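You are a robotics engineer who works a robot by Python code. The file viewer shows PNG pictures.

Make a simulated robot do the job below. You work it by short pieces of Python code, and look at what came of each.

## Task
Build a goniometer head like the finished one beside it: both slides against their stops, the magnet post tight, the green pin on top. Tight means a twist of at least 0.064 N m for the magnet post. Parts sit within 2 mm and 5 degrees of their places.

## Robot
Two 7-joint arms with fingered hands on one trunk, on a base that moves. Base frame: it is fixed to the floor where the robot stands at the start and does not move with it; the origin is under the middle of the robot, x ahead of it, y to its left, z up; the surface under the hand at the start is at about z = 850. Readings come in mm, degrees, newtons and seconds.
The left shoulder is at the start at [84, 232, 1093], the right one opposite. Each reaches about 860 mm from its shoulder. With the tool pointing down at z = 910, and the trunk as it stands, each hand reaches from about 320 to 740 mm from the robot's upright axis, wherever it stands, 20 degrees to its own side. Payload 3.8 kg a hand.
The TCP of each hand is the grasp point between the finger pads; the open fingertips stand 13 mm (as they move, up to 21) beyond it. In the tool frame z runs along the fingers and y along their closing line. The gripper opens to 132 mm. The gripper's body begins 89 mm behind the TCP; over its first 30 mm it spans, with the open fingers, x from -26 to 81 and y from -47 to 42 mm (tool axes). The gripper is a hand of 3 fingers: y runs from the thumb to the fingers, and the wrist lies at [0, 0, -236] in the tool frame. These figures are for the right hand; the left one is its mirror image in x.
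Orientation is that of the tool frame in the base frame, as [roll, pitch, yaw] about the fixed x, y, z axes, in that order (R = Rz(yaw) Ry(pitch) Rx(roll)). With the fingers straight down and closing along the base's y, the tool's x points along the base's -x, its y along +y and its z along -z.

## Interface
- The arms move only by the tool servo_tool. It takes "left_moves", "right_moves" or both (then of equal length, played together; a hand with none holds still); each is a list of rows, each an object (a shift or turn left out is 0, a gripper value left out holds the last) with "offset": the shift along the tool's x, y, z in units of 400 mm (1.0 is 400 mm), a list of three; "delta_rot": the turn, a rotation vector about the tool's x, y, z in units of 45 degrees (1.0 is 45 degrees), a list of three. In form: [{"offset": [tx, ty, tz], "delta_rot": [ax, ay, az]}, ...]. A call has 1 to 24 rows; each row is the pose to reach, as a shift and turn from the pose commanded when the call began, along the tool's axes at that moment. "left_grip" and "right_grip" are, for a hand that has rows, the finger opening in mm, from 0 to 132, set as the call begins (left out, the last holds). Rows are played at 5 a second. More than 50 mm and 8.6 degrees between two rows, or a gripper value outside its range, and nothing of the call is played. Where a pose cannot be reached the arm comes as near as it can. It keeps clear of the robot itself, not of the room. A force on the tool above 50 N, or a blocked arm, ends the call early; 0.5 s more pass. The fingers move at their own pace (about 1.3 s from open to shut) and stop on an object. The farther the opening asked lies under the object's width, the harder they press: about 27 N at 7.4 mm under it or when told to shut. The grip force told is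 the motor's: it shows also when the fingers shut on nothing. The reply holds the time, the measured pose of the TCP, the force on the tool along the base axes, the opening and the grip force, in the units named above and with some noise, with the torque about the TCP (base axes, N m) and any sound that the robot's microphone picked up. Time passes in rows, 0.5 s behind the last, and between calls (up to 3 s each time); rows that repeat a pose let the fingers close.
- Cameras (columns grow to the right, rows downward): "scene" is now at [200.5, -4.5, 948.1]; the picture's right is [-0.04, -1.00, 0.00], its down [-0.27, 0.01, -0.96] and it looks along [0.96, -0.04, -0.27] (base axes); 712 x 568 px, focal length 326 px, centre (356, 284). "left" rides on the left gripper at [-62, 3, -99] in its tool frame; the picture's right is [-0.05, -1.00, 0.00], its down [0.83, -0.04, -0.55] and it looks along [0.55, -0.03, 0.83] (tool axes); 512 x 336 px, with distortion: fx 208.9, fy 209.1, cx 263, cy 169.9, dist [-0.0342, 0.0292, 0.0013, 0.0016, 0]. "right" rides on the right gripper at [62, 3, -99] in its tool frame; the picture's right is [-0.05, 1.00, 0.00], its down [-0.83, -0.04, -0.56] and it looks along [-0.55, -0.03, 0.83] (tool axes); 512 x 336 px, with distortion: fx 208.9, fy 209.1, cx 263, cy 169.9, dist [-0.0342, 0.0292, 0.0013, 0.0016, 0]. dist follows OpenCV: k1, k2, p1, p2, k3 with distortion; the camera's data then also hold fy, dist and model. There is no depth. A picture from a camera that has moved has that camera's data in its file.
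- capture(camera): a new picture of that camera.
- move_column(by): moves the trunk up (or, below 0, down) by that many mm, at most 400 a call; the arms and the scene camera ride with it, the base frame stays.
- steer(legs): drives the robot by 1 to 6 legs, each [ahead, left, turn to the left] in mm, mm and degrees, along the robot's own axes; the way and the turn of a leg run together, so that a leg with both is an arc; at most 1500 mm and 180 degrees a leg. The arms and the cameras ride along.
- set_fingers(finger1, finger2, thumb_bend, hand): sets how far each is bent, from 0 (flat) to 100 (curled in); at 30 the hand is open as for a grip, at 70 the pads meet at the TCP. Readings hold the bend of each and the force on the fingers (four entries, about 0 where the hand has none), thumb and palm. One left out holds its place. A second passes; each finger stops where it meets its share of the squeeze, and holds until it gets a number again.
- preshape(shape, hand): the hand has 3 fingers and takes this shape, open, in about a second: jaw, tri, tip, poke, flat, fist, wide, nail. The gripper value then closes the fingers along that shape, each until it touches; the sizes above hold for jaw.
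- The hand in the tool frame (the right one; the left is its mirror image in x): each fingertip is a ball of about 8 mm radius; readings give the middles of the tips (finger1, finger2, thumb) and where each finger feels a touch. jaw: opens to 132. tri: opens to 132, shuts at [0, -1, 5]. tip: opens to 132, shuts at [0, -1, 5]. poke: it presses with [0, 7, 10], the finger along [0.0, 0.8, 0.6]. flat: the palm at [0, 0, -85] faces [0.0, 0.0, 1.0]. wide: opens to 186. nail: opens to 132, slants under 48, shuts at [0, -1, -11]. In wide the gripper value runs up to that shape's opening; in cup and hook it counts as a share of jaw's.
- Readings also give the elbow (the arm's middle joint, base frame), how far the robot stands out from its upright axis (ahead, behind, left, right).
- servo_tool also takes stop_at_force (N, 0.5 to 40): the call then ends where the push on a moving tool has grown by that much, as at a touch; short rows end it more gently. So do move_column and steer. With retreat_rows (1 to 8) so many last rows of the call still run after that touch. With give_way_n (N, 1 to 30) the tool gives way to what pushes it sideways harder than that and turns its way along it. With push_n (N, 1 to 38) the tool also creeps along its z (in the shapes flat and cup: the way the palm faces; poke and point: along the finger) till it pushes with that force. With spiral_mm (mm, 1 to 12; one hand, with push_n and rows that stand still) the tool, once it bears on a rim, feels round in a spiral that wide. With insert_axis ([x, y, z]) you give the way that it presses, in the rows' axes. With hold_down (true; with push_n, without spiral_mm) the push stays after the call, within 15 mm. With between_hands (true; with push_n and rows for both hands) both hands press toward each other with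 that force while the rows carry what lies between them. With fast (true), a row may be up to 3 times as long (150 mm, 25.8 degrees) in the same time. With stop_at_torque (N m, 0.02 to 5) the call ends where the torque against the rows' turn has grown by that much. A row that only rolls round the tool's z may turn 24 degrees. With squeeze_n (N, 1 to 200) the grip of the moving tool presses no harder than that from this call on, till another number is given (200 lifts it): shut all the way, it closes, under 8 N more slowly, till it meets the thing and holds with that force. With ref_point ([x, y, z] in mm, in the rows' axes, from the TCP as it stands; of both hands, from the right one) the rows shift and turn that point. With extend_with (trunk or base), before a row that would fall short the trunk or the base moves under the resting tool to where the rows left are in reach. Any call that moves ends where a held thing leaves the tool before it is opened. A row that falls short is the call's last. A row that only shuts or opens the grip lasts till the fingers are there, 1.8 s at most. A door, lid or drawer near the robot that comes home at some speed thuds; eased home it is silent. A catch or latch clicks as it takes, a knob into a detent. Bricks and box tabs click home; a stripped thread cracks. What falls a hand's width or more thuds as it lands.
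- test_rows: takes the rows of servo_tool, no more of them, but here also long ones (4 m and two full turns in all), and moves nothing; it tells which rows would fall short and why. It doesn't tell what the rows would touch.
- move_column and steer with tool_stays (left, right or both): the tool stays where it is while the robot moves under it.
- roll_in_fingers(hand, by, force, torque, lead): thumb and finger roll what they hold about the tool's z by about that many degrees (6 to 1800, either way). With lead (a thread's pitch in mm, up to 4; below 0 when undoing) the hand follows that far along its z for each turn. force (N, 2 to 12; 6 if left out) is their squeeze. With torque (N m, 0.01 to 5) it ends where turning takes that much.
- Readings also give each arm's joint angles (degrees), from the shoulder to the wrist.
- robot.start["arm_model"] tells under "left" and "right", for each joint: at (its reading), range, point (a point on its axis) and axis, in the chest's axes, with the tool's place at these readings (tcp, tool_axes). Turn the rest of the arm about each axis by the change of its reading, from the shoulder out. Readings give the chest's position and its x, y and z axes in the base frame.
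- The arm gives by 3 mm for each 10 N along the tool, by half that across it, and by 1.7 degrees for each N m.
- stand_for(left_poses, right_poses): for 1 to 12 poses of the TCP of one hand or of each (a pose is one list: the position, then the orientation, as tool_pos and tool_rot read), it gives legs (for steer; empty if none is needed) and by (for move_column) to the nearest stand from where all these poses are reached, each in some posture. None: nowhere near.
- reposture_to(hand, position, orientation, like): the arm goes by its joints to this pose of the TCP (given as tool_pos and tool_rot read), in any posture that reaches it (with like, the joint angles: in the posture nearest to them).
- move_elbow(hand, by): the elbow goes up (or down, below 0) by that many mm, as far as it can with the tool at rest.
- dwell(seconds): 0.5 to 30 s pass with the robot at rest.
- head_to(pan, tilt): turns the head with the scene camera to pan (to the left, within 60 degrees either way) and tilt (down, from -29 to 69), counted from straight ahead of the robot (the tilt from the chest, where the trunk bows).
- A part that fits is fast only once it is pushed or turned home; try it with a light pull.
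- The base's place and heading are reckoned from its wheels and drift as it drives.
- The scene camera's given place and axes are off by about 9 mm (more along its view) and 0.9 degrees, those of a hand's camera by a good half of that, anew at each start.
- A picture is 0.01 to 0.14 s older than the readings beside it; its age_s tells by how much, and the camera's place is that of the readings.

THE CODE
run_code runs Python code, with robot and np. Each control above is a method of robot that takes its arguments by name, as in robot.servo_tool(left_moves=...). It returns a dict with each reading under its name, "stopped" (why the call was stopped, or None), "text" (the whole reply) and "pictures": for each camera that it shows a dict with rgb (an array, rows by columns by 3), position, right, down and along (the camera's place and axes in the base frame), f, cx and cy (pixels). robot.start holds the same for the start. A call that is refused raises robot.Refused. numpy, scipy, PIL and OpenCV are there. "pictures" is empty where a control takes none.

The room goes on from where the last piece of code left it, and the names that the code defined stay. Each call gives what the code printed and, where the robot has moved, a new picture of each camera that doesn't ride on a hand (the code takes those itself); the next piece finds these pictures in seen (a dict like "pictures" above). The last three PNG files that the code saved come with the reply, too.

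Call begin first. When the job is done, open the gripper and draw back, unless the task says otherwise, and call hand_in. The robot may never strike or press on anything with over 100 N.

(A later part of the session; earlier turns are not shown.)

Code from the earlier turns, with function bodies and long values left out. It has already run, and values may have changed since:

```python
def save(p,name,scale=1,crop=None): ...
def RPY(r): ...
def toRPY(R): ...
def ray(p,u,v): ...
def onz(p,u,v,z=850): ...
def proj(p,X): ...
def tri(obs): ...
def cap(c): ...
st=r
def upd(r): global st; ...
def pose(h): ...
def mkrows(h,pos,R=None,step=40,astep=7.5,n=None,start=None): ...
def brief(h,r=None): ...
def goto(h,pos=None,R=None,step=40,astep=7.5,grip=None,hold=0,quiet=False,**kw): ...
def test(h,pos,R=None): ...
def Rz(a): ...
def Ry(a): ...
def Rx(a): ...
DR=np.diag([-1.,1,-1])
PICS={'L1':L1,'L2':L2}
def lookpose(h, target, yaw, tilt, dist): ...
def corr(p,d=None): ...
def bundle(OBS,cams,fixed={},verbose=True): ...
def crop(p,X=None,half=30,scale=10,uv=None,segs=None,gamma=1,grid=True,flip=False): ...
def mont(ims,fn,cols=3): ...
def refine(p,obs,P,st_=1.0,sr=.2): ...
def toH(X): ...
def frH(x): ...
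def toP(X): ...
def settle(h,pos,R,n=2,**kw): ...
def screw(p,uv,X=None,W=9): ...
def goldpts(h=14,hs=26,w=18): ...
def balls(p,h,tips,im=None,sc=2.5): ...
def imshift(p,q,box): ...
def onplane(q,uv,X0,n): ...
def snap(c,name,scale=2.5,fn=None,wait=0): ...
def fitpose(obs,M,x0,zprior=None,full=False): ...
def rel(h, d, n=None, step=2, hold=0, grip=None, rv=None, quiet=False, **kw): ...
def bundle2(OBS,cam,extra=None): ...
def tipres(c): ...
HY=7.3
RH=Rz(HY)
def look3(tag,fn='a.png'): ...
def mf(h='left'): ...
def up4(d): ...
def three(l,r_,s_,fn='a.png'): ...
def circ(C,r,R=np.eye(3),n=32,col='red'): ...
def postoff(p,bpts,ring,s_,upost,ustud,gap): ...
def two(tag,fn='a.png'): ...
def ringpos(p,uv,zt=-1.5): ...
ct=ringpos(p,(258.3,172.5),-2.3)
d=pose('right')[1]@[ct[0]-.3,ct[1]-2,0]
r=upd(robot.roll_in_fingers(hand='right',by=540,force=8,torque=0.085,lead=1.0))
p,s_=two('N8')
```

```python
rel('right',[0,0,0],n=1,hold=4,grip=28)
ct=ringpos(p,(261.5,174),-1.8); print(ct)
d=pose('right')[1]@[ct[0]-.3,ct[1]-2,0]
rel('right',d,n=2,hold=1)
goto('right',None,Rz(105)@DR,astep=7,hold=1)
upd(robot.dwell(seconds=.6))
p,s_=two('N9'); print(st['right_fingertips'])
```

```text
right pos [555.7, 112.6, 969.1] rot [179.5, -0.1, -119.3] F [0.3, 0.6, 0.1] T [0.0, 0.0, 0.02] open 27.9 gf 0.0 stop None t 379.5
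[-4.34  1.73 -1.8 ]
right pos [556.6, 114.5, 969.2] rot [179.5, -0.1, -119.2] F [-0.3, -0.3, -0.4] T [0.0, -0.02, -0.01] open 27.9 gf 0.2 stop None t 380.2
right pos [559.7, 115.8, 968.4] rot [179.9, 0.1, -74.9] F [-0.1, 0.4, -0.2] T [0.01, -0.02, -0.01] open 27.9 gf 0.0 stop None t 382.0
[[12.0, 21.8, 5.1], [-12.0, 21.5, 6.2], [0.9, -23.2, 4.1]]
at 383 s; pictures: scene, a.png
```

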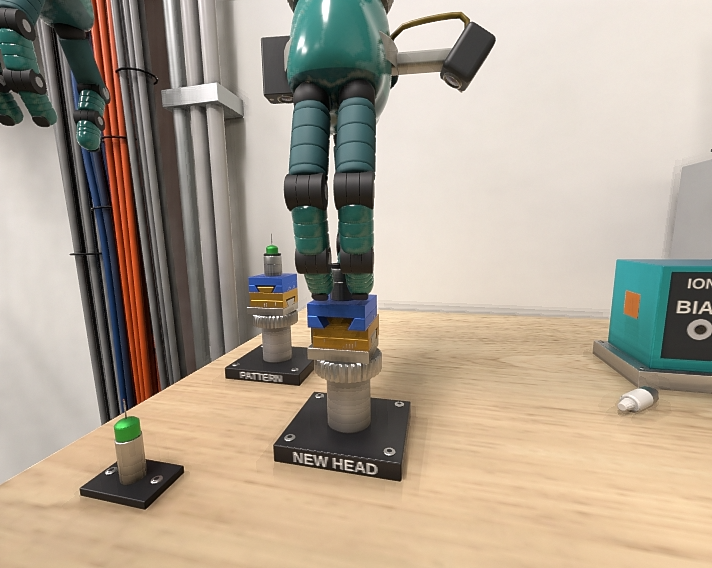

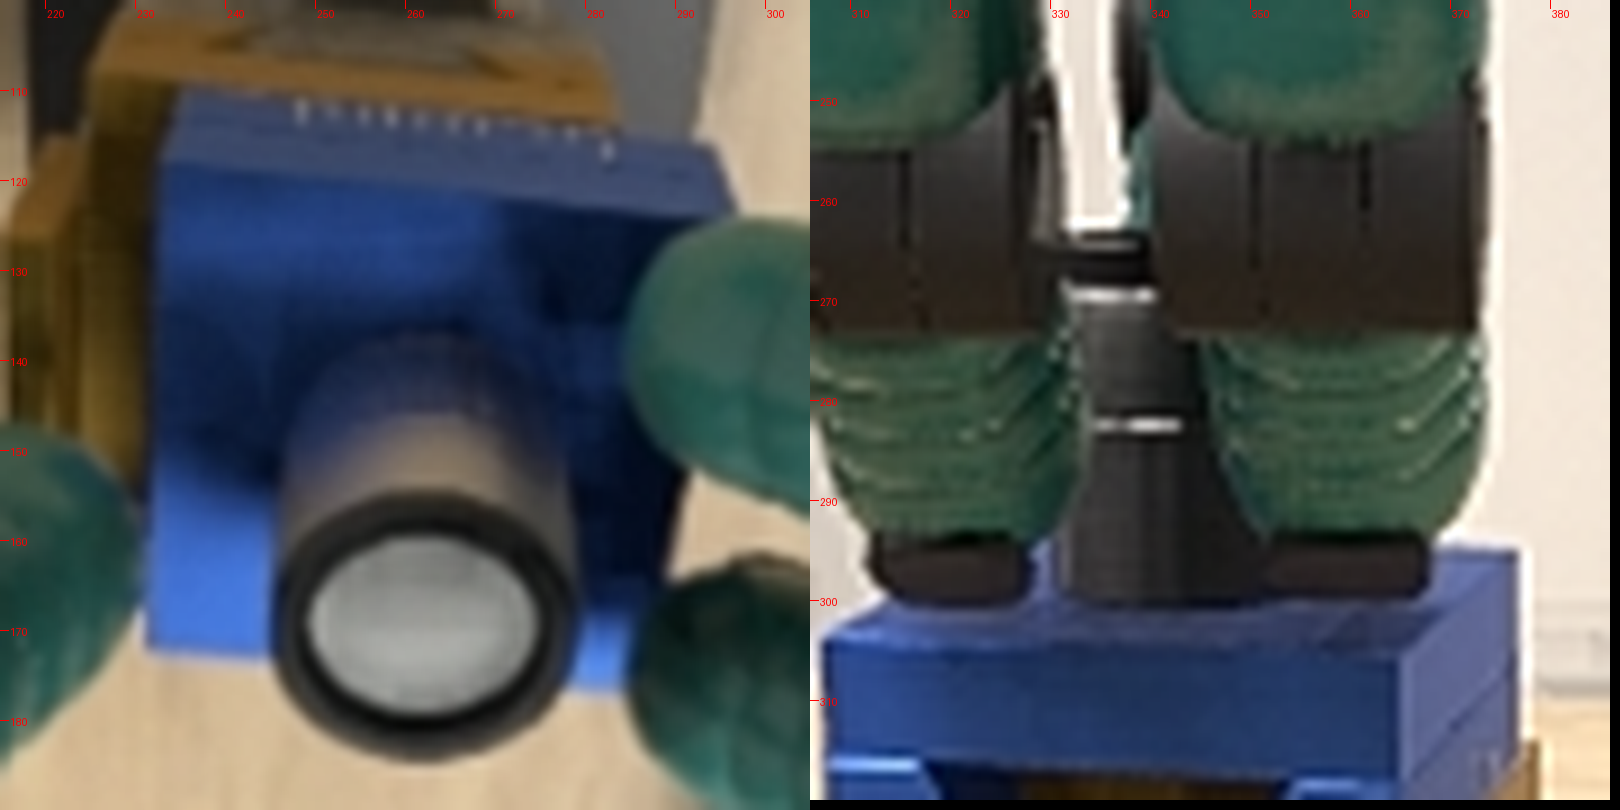

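```python
ct=ringpos(p,(262,169.3),-1.8); print(ct)
d=pose('right')[1]@[ct[0]-.3,ct[1]-2,0]
rel('right',d,n=1,hold=2,grip=18)
def wrench(h='right',n=8):
    F=[];T=[]
    for i in range(n):
        upd(robot.dwell(seconds=.5)); F.append(st[h+'_mean force']); T.append(st[h+'_torque'])
    return np.mean(F,0),np.mean(T,0)
F0,T0=wrench(n=14); print('base',F0,np.round(T0*1000),st.get('right_touch'))
r=rel('right',[0,0,0],n=1,hold=6,grip=0,squeeze_n=16)
for k in ['right_fingertips','right_touch','right_finger forces']: print(k,r.get(k))
F,T=wrench(); print('gripped',F-F0,np.round((T-T0)*1000))
p,s_=two('N10')
```

```text
[-1.44  2.13 -1.8 ]
right pos [558.4, 116.4, 968.3] rot [179.9, 0.1, -75.1] F [-0.5, -0.7, 0.9] T [0.02, -0.01, -0.01] open 19.0 gf 0.0 stop None t 383.6
base [-0.   -0.04  0.18] [12.  6.  1.] None
right pos [558.4, 116.4, 968.1] rot [179.9, 0.1, -75.1] F [-0.3, -0.2, 1.0] T [-0.03, 0.02, 0.01] open 10.0 gf 15.0 stop None t 392.6
right_fingertips [[11.9, 13.2, 4.1], [-12.2, 11.6, 5.2], [-0.3, -12.0, 2.8]]
right_touch [[7.8, 9.4, 4.5], [-6.0, 8.5, 4.8], [0.7, -5.4, 3.4]]
right_finger forces [6.3, 5.3, 0.0, 0.1, 11.1, 0.0]
gripped [ 0.03  0.25 -0.17] [-16.   6.  -6.]
at 397 s; pictures: scene, a.png
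```

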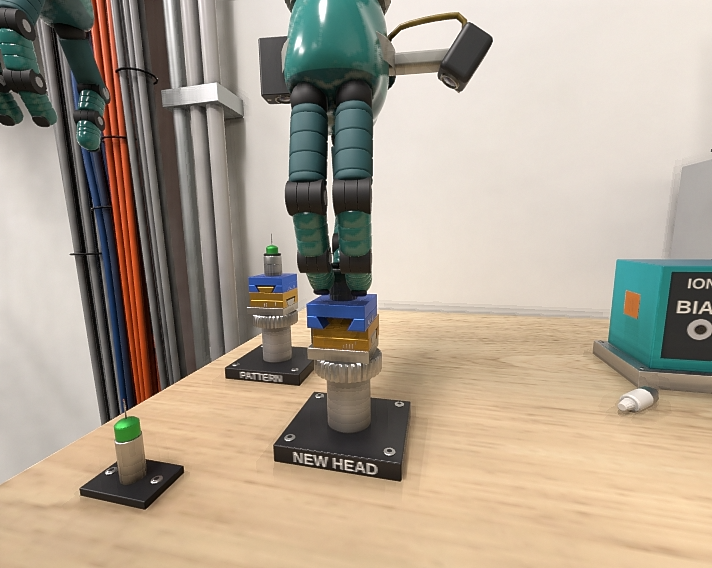

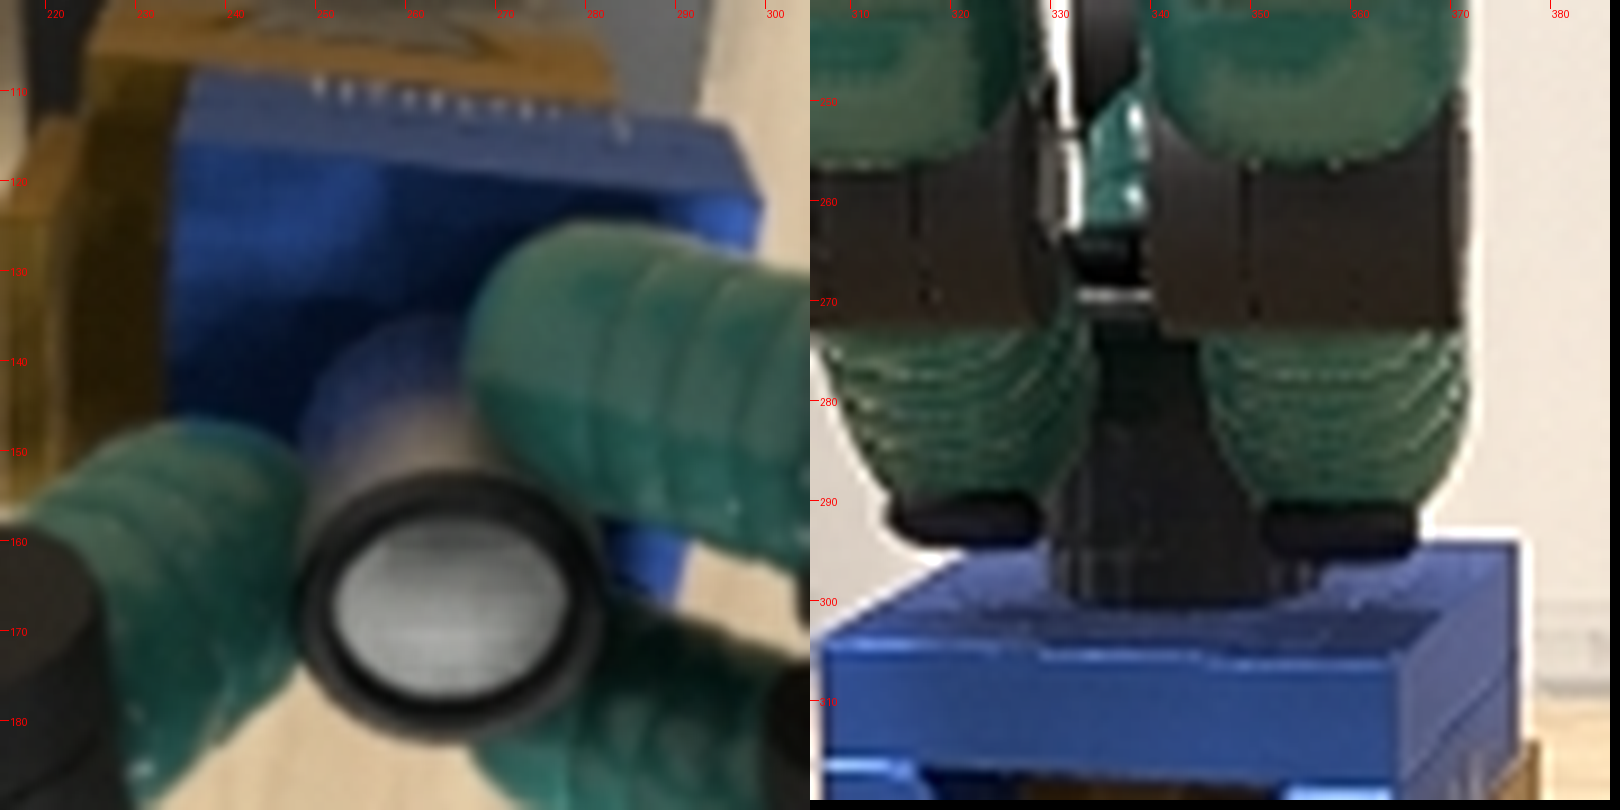

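```python
def twist(deg,n=2,**kw):
    rows=[dict(delta_rot=[0,0,deg*(i+1)/n/45]) for i in range(n)]
    return upd(robot.servo_tool(right_moves=rows,ref_point=[0,3.3,0],**kw))
def tpost(n=8):
    F,T=wrench(n=n); F=F-F0; T=T-T0
    r_=pose('right')[1]@[0,3.3,0]/1000
    Tz=T[2]-np.cross(r_,F)[2]
    print('yaw',st['right_tool_rot'][2],'F',RH.T@F,'Tz tcp',round(T[2],3),'Tz post',round(Tz,3),st['right_finger forces'],st.get('right_touch')); return Tz
for i in range(6):
    twist(2); tz=tpost()
    if abs(tz)>0.08: break
p,s_=two('N11')
```

```text
yaw -76.8 F [ 0.07 -0.3  -1.87] Tz tcp 0.034 Tz post 0.033 [8.5, 6.3, 0.0, 0.0, 13.6, 0.0] [[6.8, 9.4, 5.2], [-7.1, 8.2, 4.0], [0.6, -4.8, 3.2]]
yaw -79.0 F [-0.35 -0.23 -0.35] Tz tcp 0.033 Tz post 0.032 [6.6, 4.2, 0.1, 0.0, 8.6, 0.1] [[7.0, 8.9, 5.0], [-6.9, 7.1, 5.4], [0.0, -4.5, 3.7]]
yaw -80.7 F [ 0.83 -0.23 -0.66] Tz tcp 0.031 Tz post 0.03 [6.3, 4.3, 0.1, 0.0, 9.2, 0.0] [[7.0, 9.5, 5.1], [-6.9, 8.4, 5.8], [0.0, -6.4, 4.2]]
yaw -82.8 F [ 0.16 -1.13 -0.07] Tz tcp 0.027 Tz post 0.023 [7.6, 4.6, 0.0, 0.0, 9.5, 0.0] [[8.5, 8.7, 4.7], [-7.0, 7.7, 5.1], [-0.7, -4.4, 3.7]]
yaw -84.8 F [ 0.06 -0.29 -0.13] Tz tcp 0.046 Tz post 0.045 [9.0, 6.0, 0.0, 0.0, 11.9, 0.1] [[8.3, 9.8, 4.6], [-7.6, 8.0, 5.3], [1.3, -5.1, 4.0]]
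yaw -86.6 F [-1.04 -1.06 -0.36] Tz tcp 0.056 Tz post 0.052 [10.4, 6.1, 0.0, 0.0, 12.1, 0.1] [[8.5, 9.3, 4.4], [-7.2, 9.1, 5.0], [-0.5, -5.7, 3.1]]
at 426 s; pictures: scene, a.png
```

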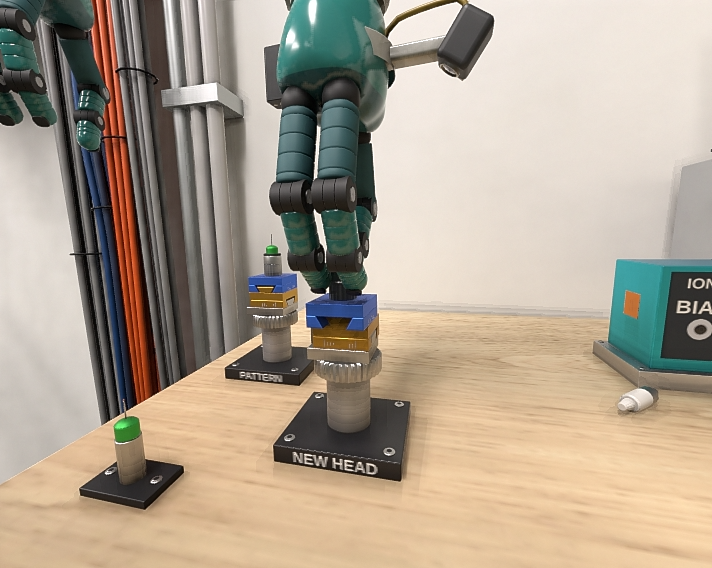

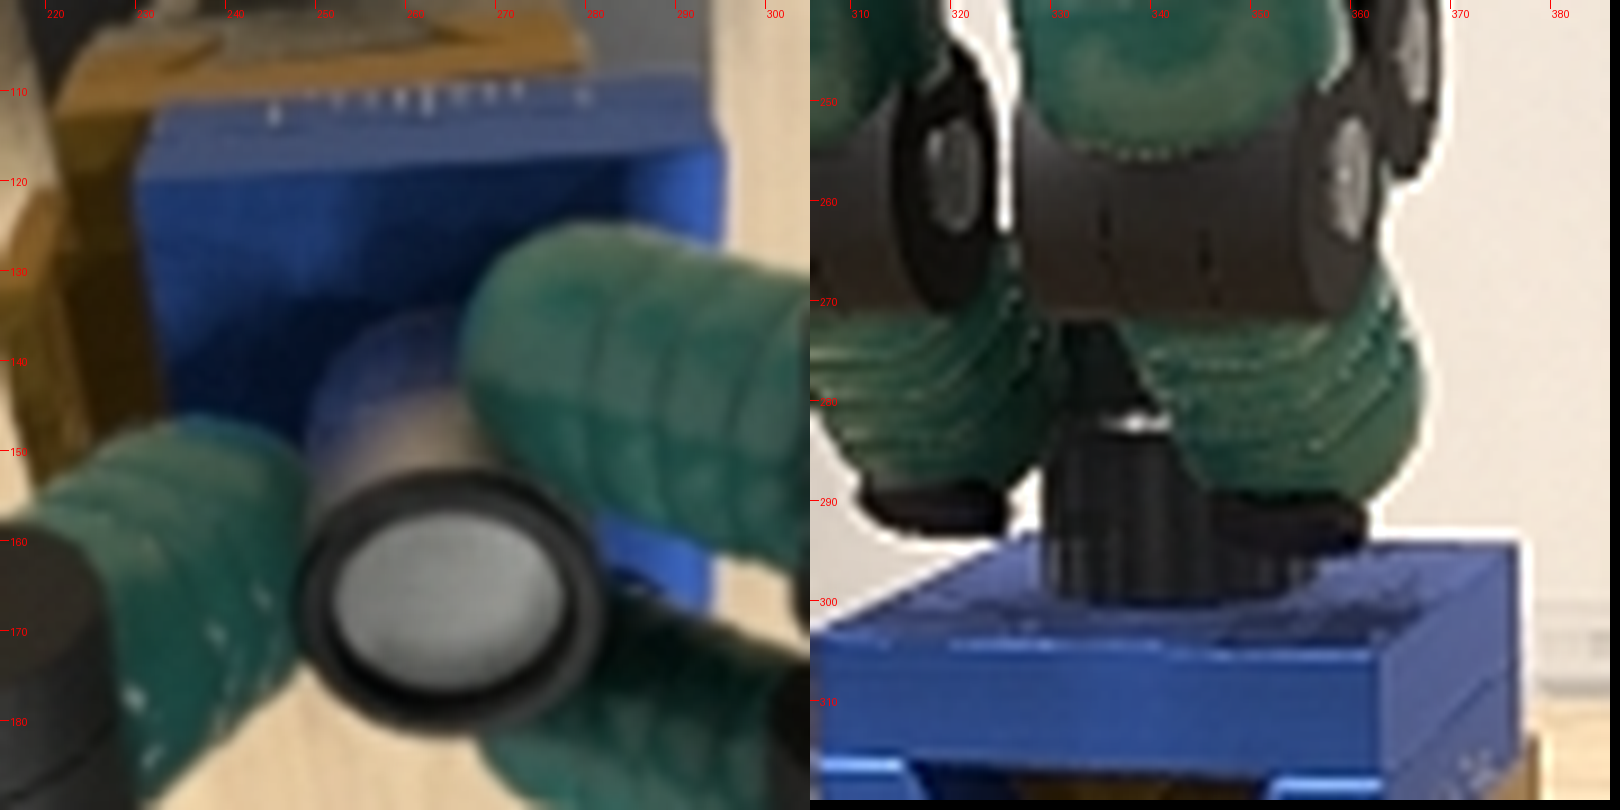

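```python
def series(n=6):
    out=[st['right_torque'][2]]
    for i in range(n):
        upd(robot.dwell(seconds=.5)); out.append(st['right_torque'][2])
    print('yaw',st['right_tool_rot'][2],out,'mean',np.mean(out).round(3),'F',RH.T@np.array(st['right_mean force']),st['right_finger forces'],st['right_finger_force']); return np.mean(out)
for i in range(6):
    twist(3); tz=series()
    if abs(tz)>0.085: break
p,s_=two('N12')
```

```text
yaw -89.6 [0.11, 0.09, 0.11, 0.08, 0.12, 0.07, 0.07] mean 0.093 F [-0.04 -1.21 -0.33] [11.3, 6.0, 0.0, 0.0, 12.0, 0.0] 16.2
at 429 s; pictures: scene, a.png
```

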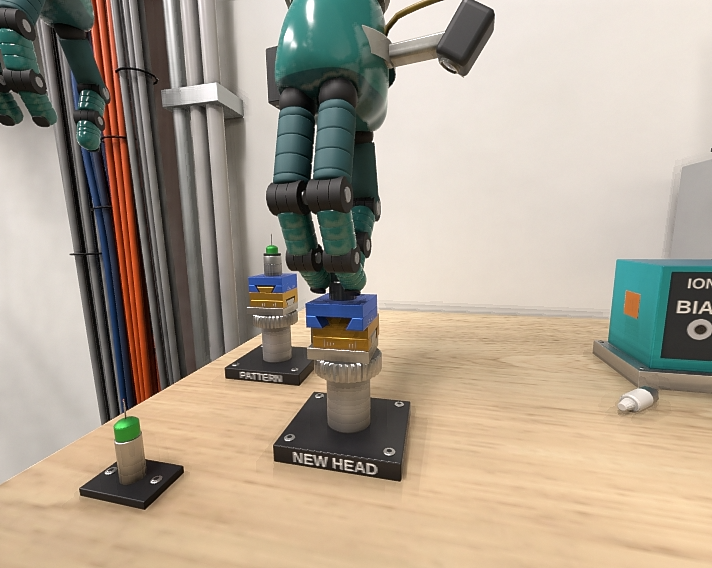

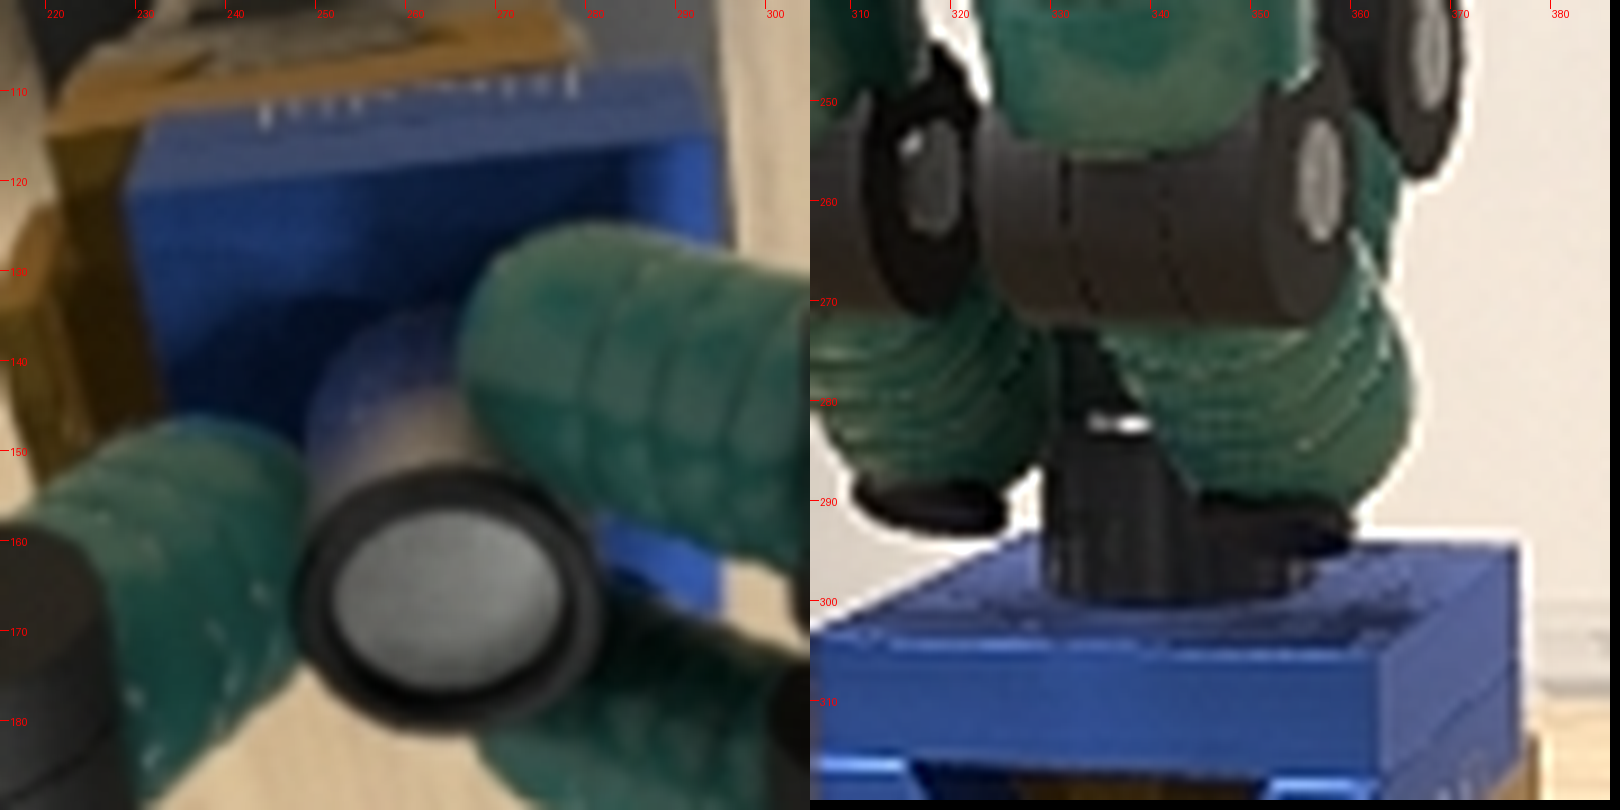

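```python
tz=tpost(n=14)
print(st['text'][-250:])
```

```text
yaw -89.6 F [-0.07 -0.86 -0.53] Tz tcp 0.086 Tz post 0.084 [11.5, 6.6, 0.0, 0.1, 12.4, 0.1] [[8.8, 9.1, 4.7], [-7.0, 9.2, 4.4], [-0.7, -4.8, 2.9]]
 [-393.0, 88.0]
robot x, y, heading: [169.1, 2.5, -0.0]
stands out: [462.0, 280.0, 602.0, 301.0]
chest position: [203.8, -0.6, 1093.6]
chest axes: [[0.9085, -0.0019, -0.4178], [0.0021, 1.0, 0.0], [0.4178, -0.0009, 0.9085]]
head pan, tilt: [19.9, 8.0]
at 436 s; pictures: scene
```

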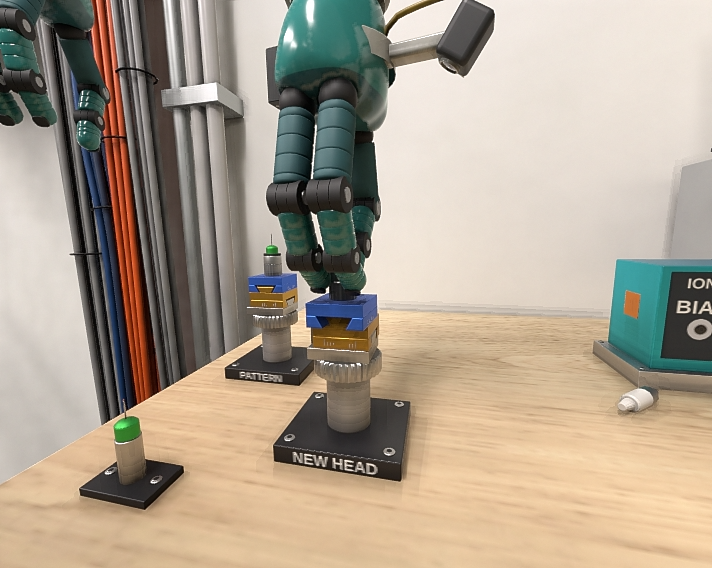

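```python
r=twist(1.5); print(r['text'][-150:]); tz=tpost(n=12)
r=rel('right',[0,0,0],n=1,hold=5,grip=30)
F,T=wrench(n=8); print('open',F,T)
rel('right',[0,0,35],step=7)
p,s_=two('N13')
mont([crop(p,uv=(260,135),half=45,scale=9),crop(s_,uv=(346,310),half=58,scale=7)],'a.png',2)
```

```text
est position: [204.0, -0.4, 1093.6]
chest axes: [[0.9085, -0.0019, -0.4179], [0.002, 1.0, 0.0], [0.4179, -0.0008, 0.9085]]
head pan, tilt: [19.9, 8.0]
yaw -91.3 F [ 1.21 -0.5  -0.31] Tz tcp 0.096 Tz post 0.095 [11.7, 6.4, 0.0, 0.0, 13.3, 0.0] [[8.4, 8.7, 5.3], [-7.0, 8.3, 4.6], [0.5, -5.6, 2.5]]
right pos [559.2, 115.0, 969.3] rot [-180.0, 0.0, -91.5] F [0.7, -0.3, -0.9] T [-0.02, -0.01, 0.01] open 30.0 gf 0.1 stop None t 445.9
open [0.07 0.06 0.01] [ 0.01  0.   -0.  ]
right pos [557.5, 115.4, 1004.4] rot [-180.0, 0.0, -91.5] F [-0.2, 0.7, -0.3] T [0.0, 0.05, -0.02] open 30.0 gf 0.0 stop None t 451.7
at 452 s; pictures: scene, a.png
```

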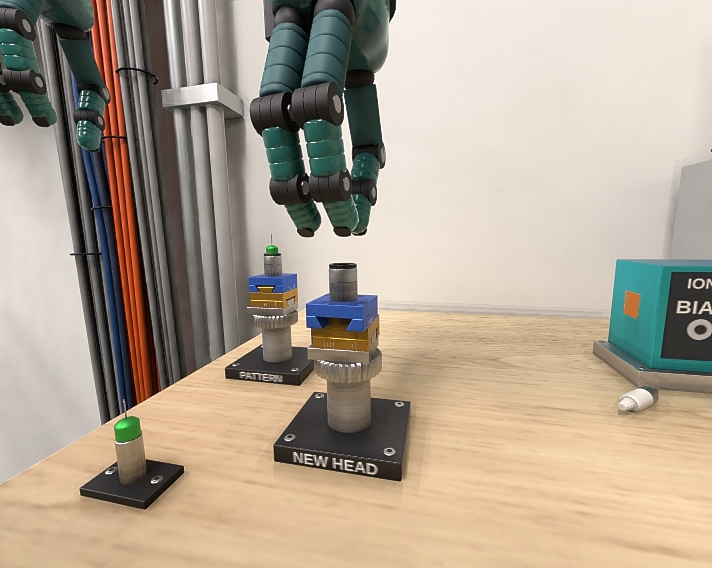

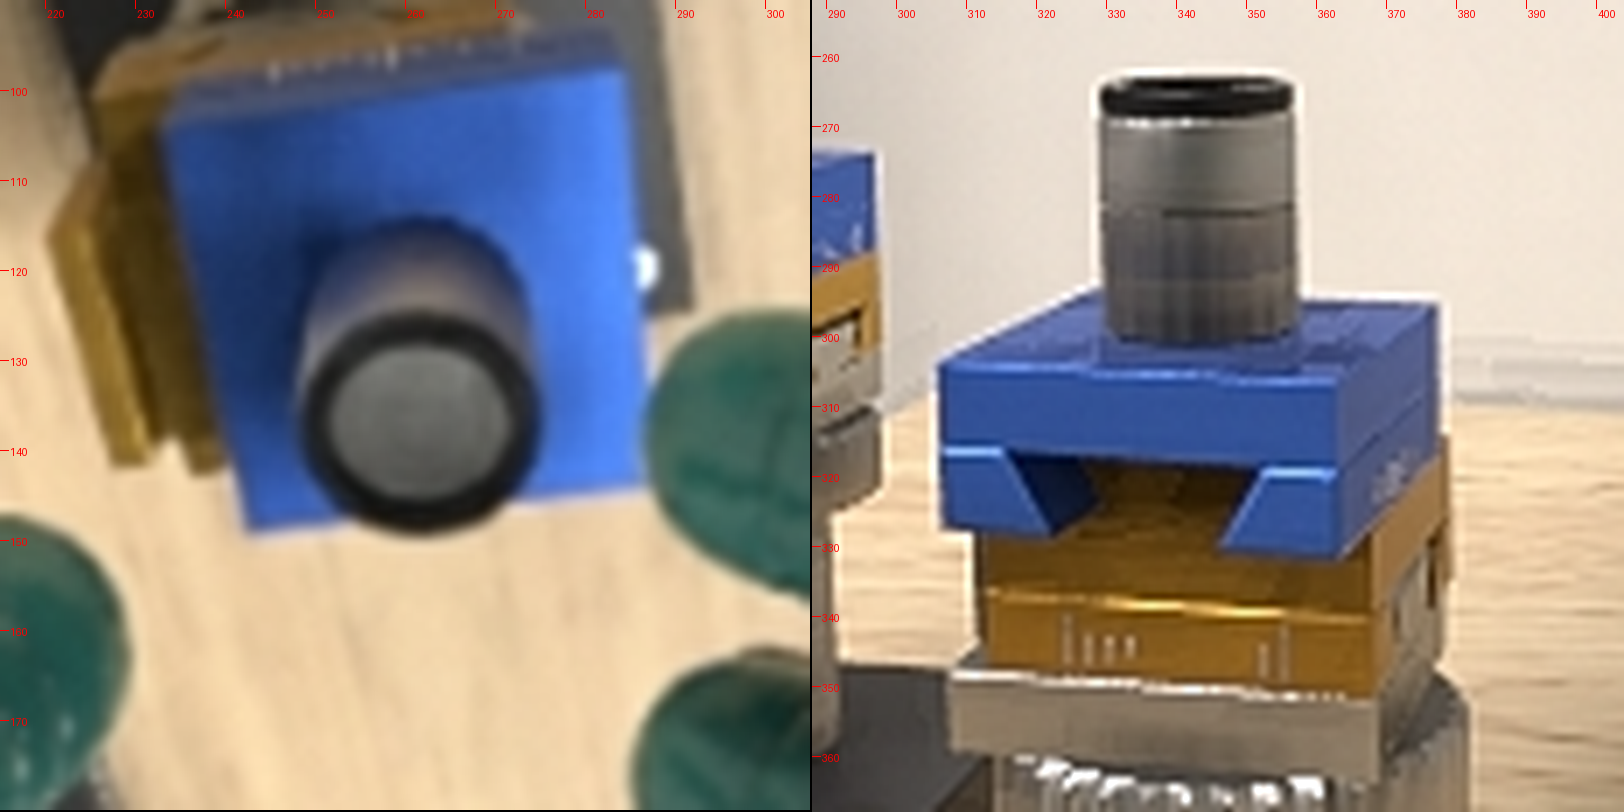

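```python
rel('right',[0,0,15],step=8)
upd(robot.preshape(shape='jaw',hand='right'))
RP=Rz(HY+90)@DR
SC=np.array([563.5,116,0])   # head axis in the right hand's readings
goto('right',SC+RH@[2,0,1010],RP,hold=2,grip=76)
goto('right',SC+RH@[2,0,975],RP,step=8,hold=1)
goto('right',SC+RH@[2,0,949.5],RP,step=3,hold=1,stop_at_force=3)
upd(robot.dwell(seconds=.6)); print(st['right_fingertips'])
p=snap('right','O1'); s_=snap('scene','O1s')
mont([crop(p,uv=(260,165),half=100,scale=4),crop(s_,uv=(346,310),half=80,scale=5)],'a.png',2)
```

```text
right pos [557.5, 115.5, 1019.4] rot [-179.9, 0.0, -91.5] F [0.1, 0.3, 0.4] T [0.02, -0.01, -0.04] open 30.0 gf 0.2 stop None t 452.5
right pos [566.7, 116.1, 1010.7] rot [-180.0, 0.0, -82.7] F [0.7, 0.2, -1.1] T [0.01, 0.02, 0.03] open 80.5 gf 0.2 stop None t 454.7
right pos [565.4, 117.2, 975.5] rot [-180.0, -0.1, -82.7] F [-0.4, -0.2, 0.3] T [-0.01, -0.02, 0.01] open 76.5 gf 0.1 stop None t 456.1
right pos [564.8, 116.6, 947.6] rot [-180.0, -0.1, -82.8] F [-0.5, 0.9, -0.2] T [0.01, 0.01, -0.01] open 76.5 gf 0.0 stop None t 458.4
[[12.1, 46.2, 3.8], [-12.0, 45.6, 5.2], [0.0, -47.1, 3.7]]
at 459 s; pictures: scene, a.png
```

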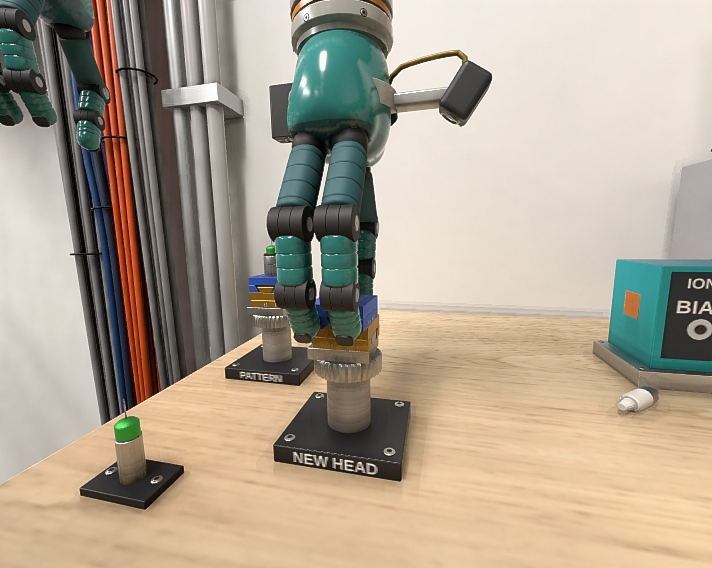

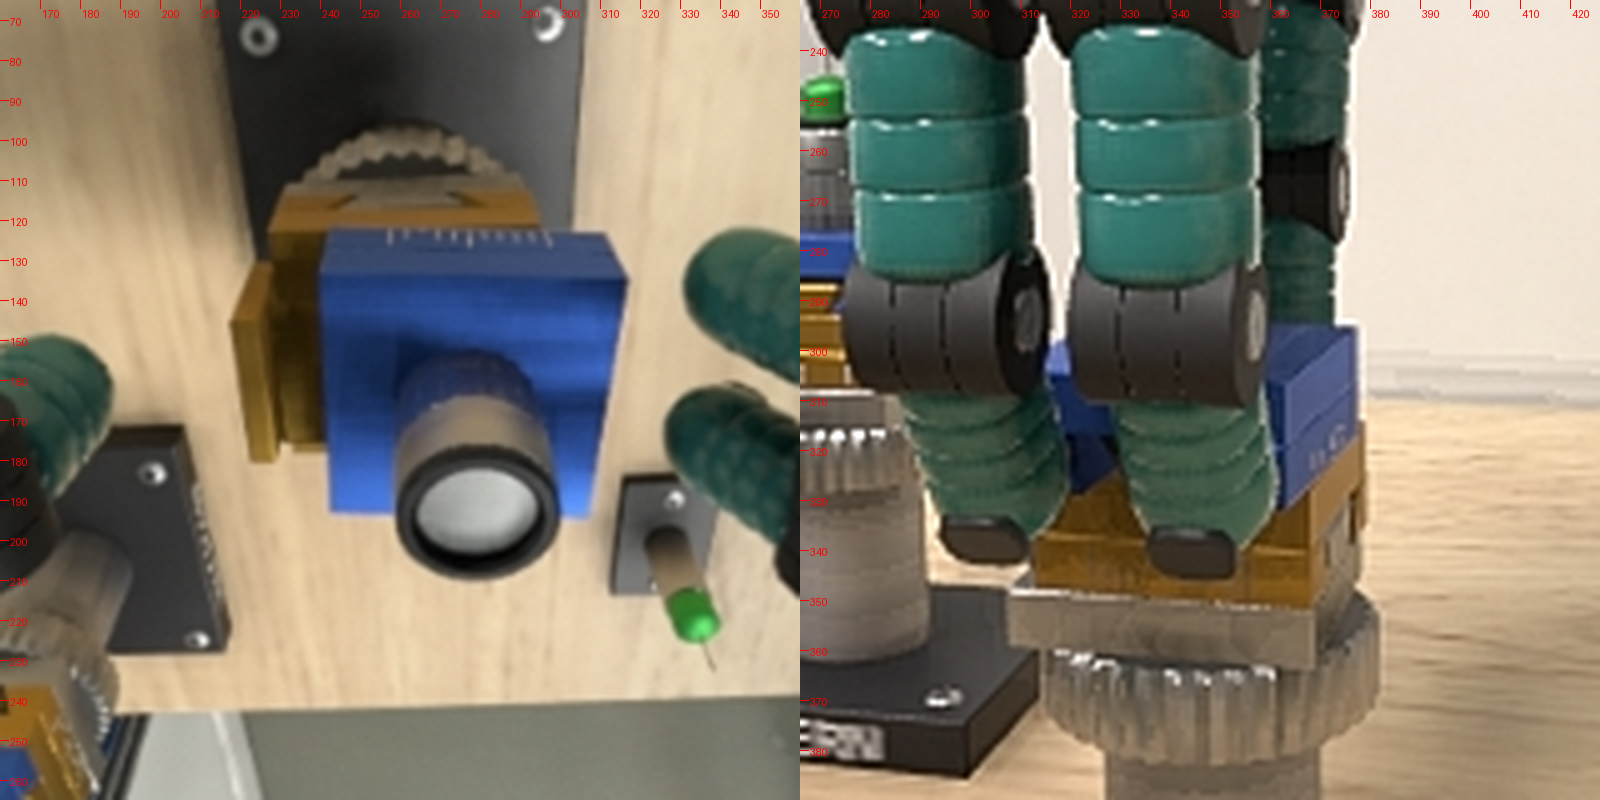

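```python
rel('right',RH@[10,0,1],step=1.5,stop_at_force=5); mf('right')
rel('right',RH@[15,0,0],step=.8,stop_at_force=5); mf('right'); print(st.get('right_touch'))
p=snap('right','O2'); s_=snap('scene','O2s')
mont([crop(p,uv=(285,160),half=65,scale=6),crop(s_,uv=(346,310),half=65,scale=6)],'a.png',2)
```

```text
right pos [574.9, 116.3, 949.8] rot [-180.0, 0.0, -82.8] F [-0.8, 0.6, -0.2] T [0.0, 0.0, -0.03] open 76.5 gf 0.0 stop None t 460.7
meanF head axes [0.1  0.35 0.29] T [0.02, 0.0, -0.02] [0.0, 0.0, 0.0, 0.0, 0.0, 0.1] pos [ 12.07  -3.64 949.9 ]
right pos [586.8, 118.0, 948.4] rot [179.8, -0.1, -82.6] F [-5.7, -0.3, 0.5] T [-0.01, 0.07, 0.0] open 78.8 gf 0.0 stop None t 465.6
meanF head axes [-5.85  0.22  0.11] T [0.03, 0.02, -0.04] [3.4, 2.9, 0.0, 0.1, 0.1, 0.0] pos [ 23.76  -3.72 948.1 ]
[[12.4, 41.6, 4.6], [-10.4, 41.2, 4.7], None]
at 466 s; pictures: scene, a.png
```

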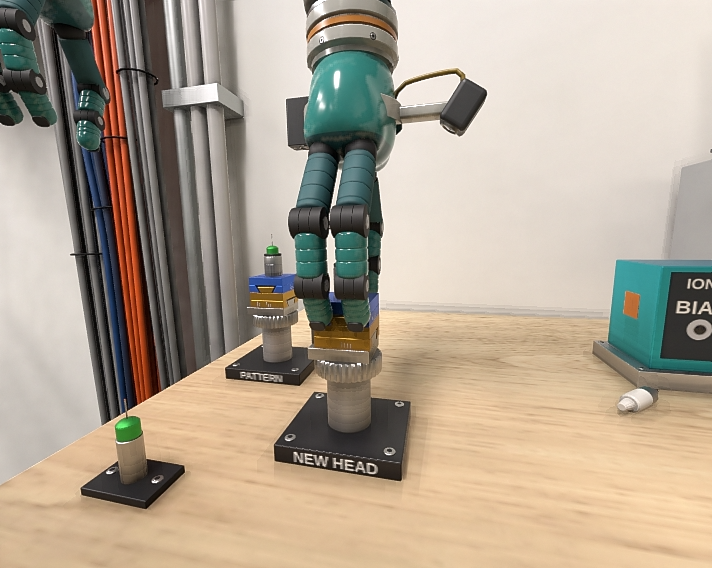

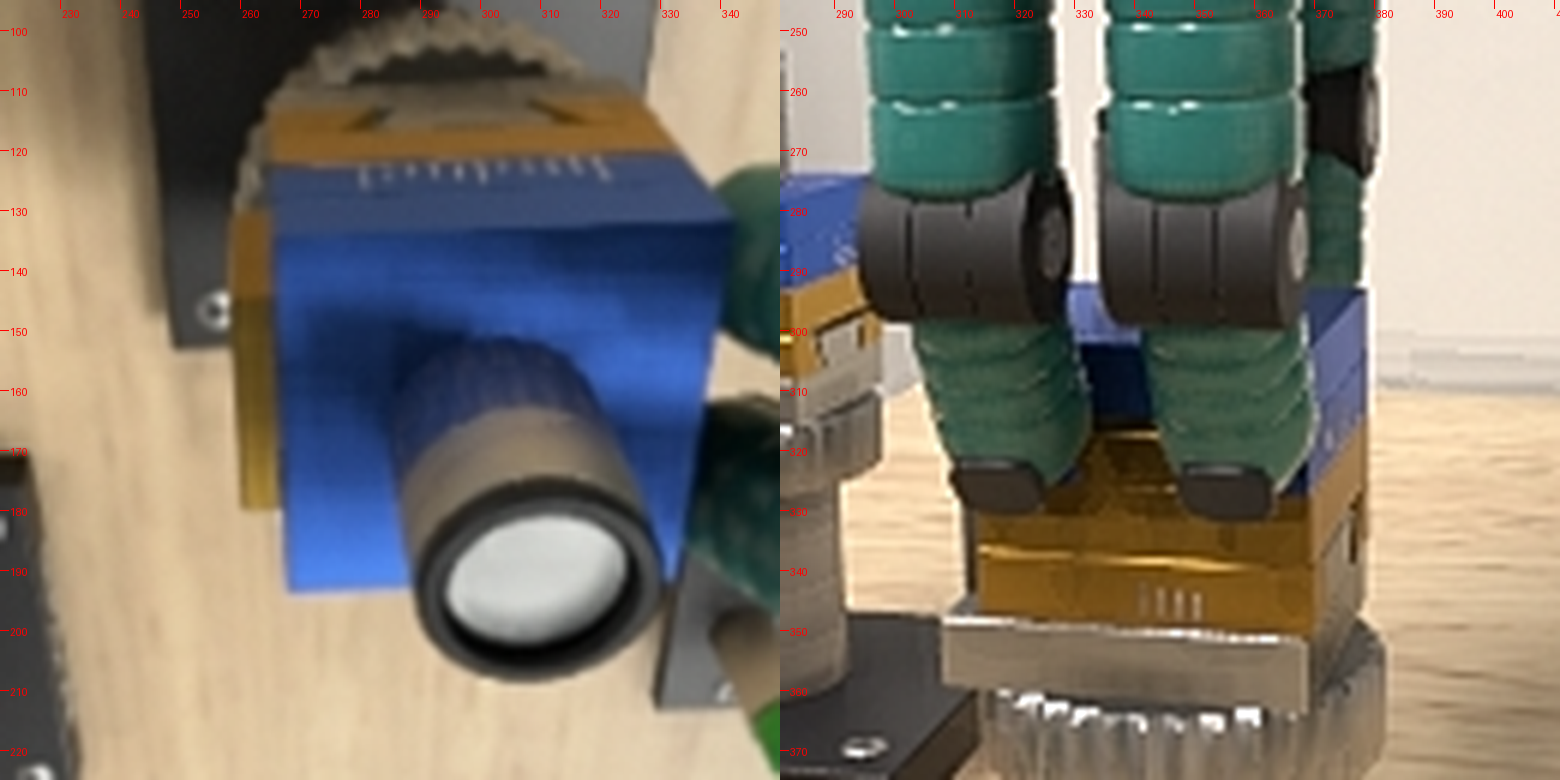

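```python
rel('right',RH@[-10,0,0],step=2)
rel('right',[0,0,55],step=8)
RQ=Rz(HY+180)@DR
test('right',SC+RH@[0,8,1005],RQ)
goto('right',SC+RH@[0,8,1005],RQ,hold=2)
goto('right',SC+RH@[0,8,965],RQ,step=8,hold=1)
goto('right',SC+RH@[0,8,936],RQ,step=3,hold=1,stop_at_force=3)
upd(robot.dwell(seconds=.6)); print(st['right_fingertips'])
p=snap('right','O3'); s_=snap('scene','O3s')
mont([crop(p,uv=(280,170),half=80,scale=5),crop(s_,uv=(360,320),half=66,scale=6)],'a.png',2)
```

```text
right pos [581.1, 118.6, 949.3] rot [-180.0, -0.1, -82.8] F [-0.6, -0.2, 0.7] T [-0.01, -0.02, 0.0] open 73.4 gf 0.2 stop None t 467.7
right pos [579.8, 118.8, 1003.1] rot [-180.0, -0.1, -82.8] F [0.0, 0.9, 0.8] T [0.01, 0.01, -0.04] open 76.7 gf 0.0 stop None t 469.5
every row is in reach
right fingertips at the last pose, as now bent (base frame): [[581.0, 79.0, 1000.0], [557.0, 77.0, 1000.0], [557.0, 169.0, 1002.0]]
right pos [561.7, 122.3, 1006.1] rot [-179.9, 0.0, 7.6] F [0.3, -0.6, -0.4] T [-0.02, -0.01, 0.01] open 76.7 gf 0.1 stop None t 472.5
right pos [563.3, 123.8, 965.6] rot [-180.0, 0.1, 7.3] F [0.7, 0.2, 0.7] T [0.02, -0.03, -0.01] open 76.7 gf 0.1 stop None t 474.1
right pos [563.6, 124.9, 935.7] rot [-179.9, 0.1, 7.3] F [0.3, -0.6, 0.8] T [0.03, 0.03, -0.01] open 76.7 gf 0.1 stop None t 476.7
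[[12.1, 46.1, 4.8], [-12.7, 44.8, 5.9], [0.0, -47.1, 3.7]]
at 477 s; pictures: scene, a.png
```

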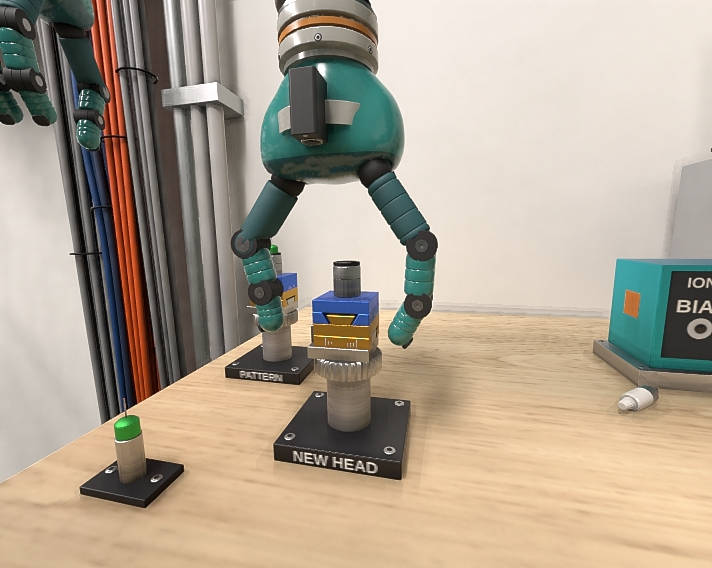

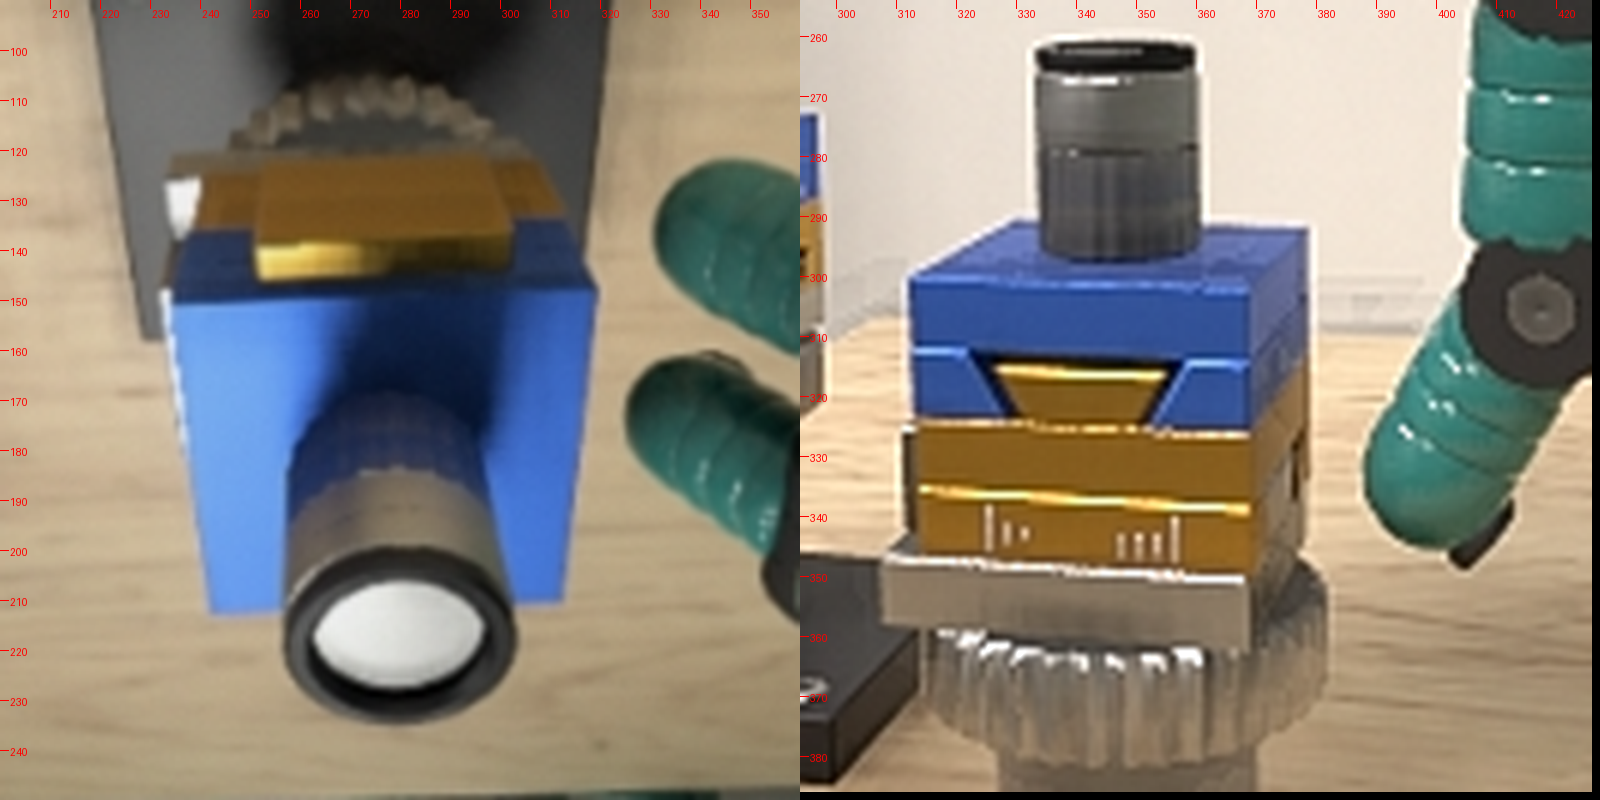

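```python
rel('right',RH@[0,8,0],step=1.5,stop_at_force=4); 
rel('right',RH@[0.3,10,0],step=.7,stop_at_force=4); mf('right'); print(st.get('right_touch'))
p=snap('right','O4'); s_=snap('scene','O4s')
mont([crop(p,uv=(295,170),half=80,scale=5),crop(s_,uv=(360,320),half=66,scale=6)],'a.png',2)
```

```text
right pos [563.0, 132.5, 935.1] rot [-180.0, 0.1, 7.3] F [-0.4, -0.3, 0.7] T [-0.02, 0.01, 0.02] open 76.7 gf 0.0 stop None t 478.9
right pos [562.1, 137.8, 934.4] rot [179.9, 0.1, 7.3] F [1.2, -4.6, 0.8] T [0.01, 0.01, 0.0] open 78.0 gf 0.0 stop stopped in row 15 (right hand): the force on the tool changed by as much as was asked; the commanded pose now lies on the row's line, as far along as the tool got t 482.4
meanF head axes [-0.37 -4.7   0.13] T [-0.04, -0.01, -0.02] [2.5, 2.3, 0.0, 0.0, 0.0, 0.1] pos [  2.26  18.89 934.3 ]
[[12.4, 40.0, 4.8], [-11.0, 40.4, 5.2], None]
at 483 s; pictures: scene, a.png
```

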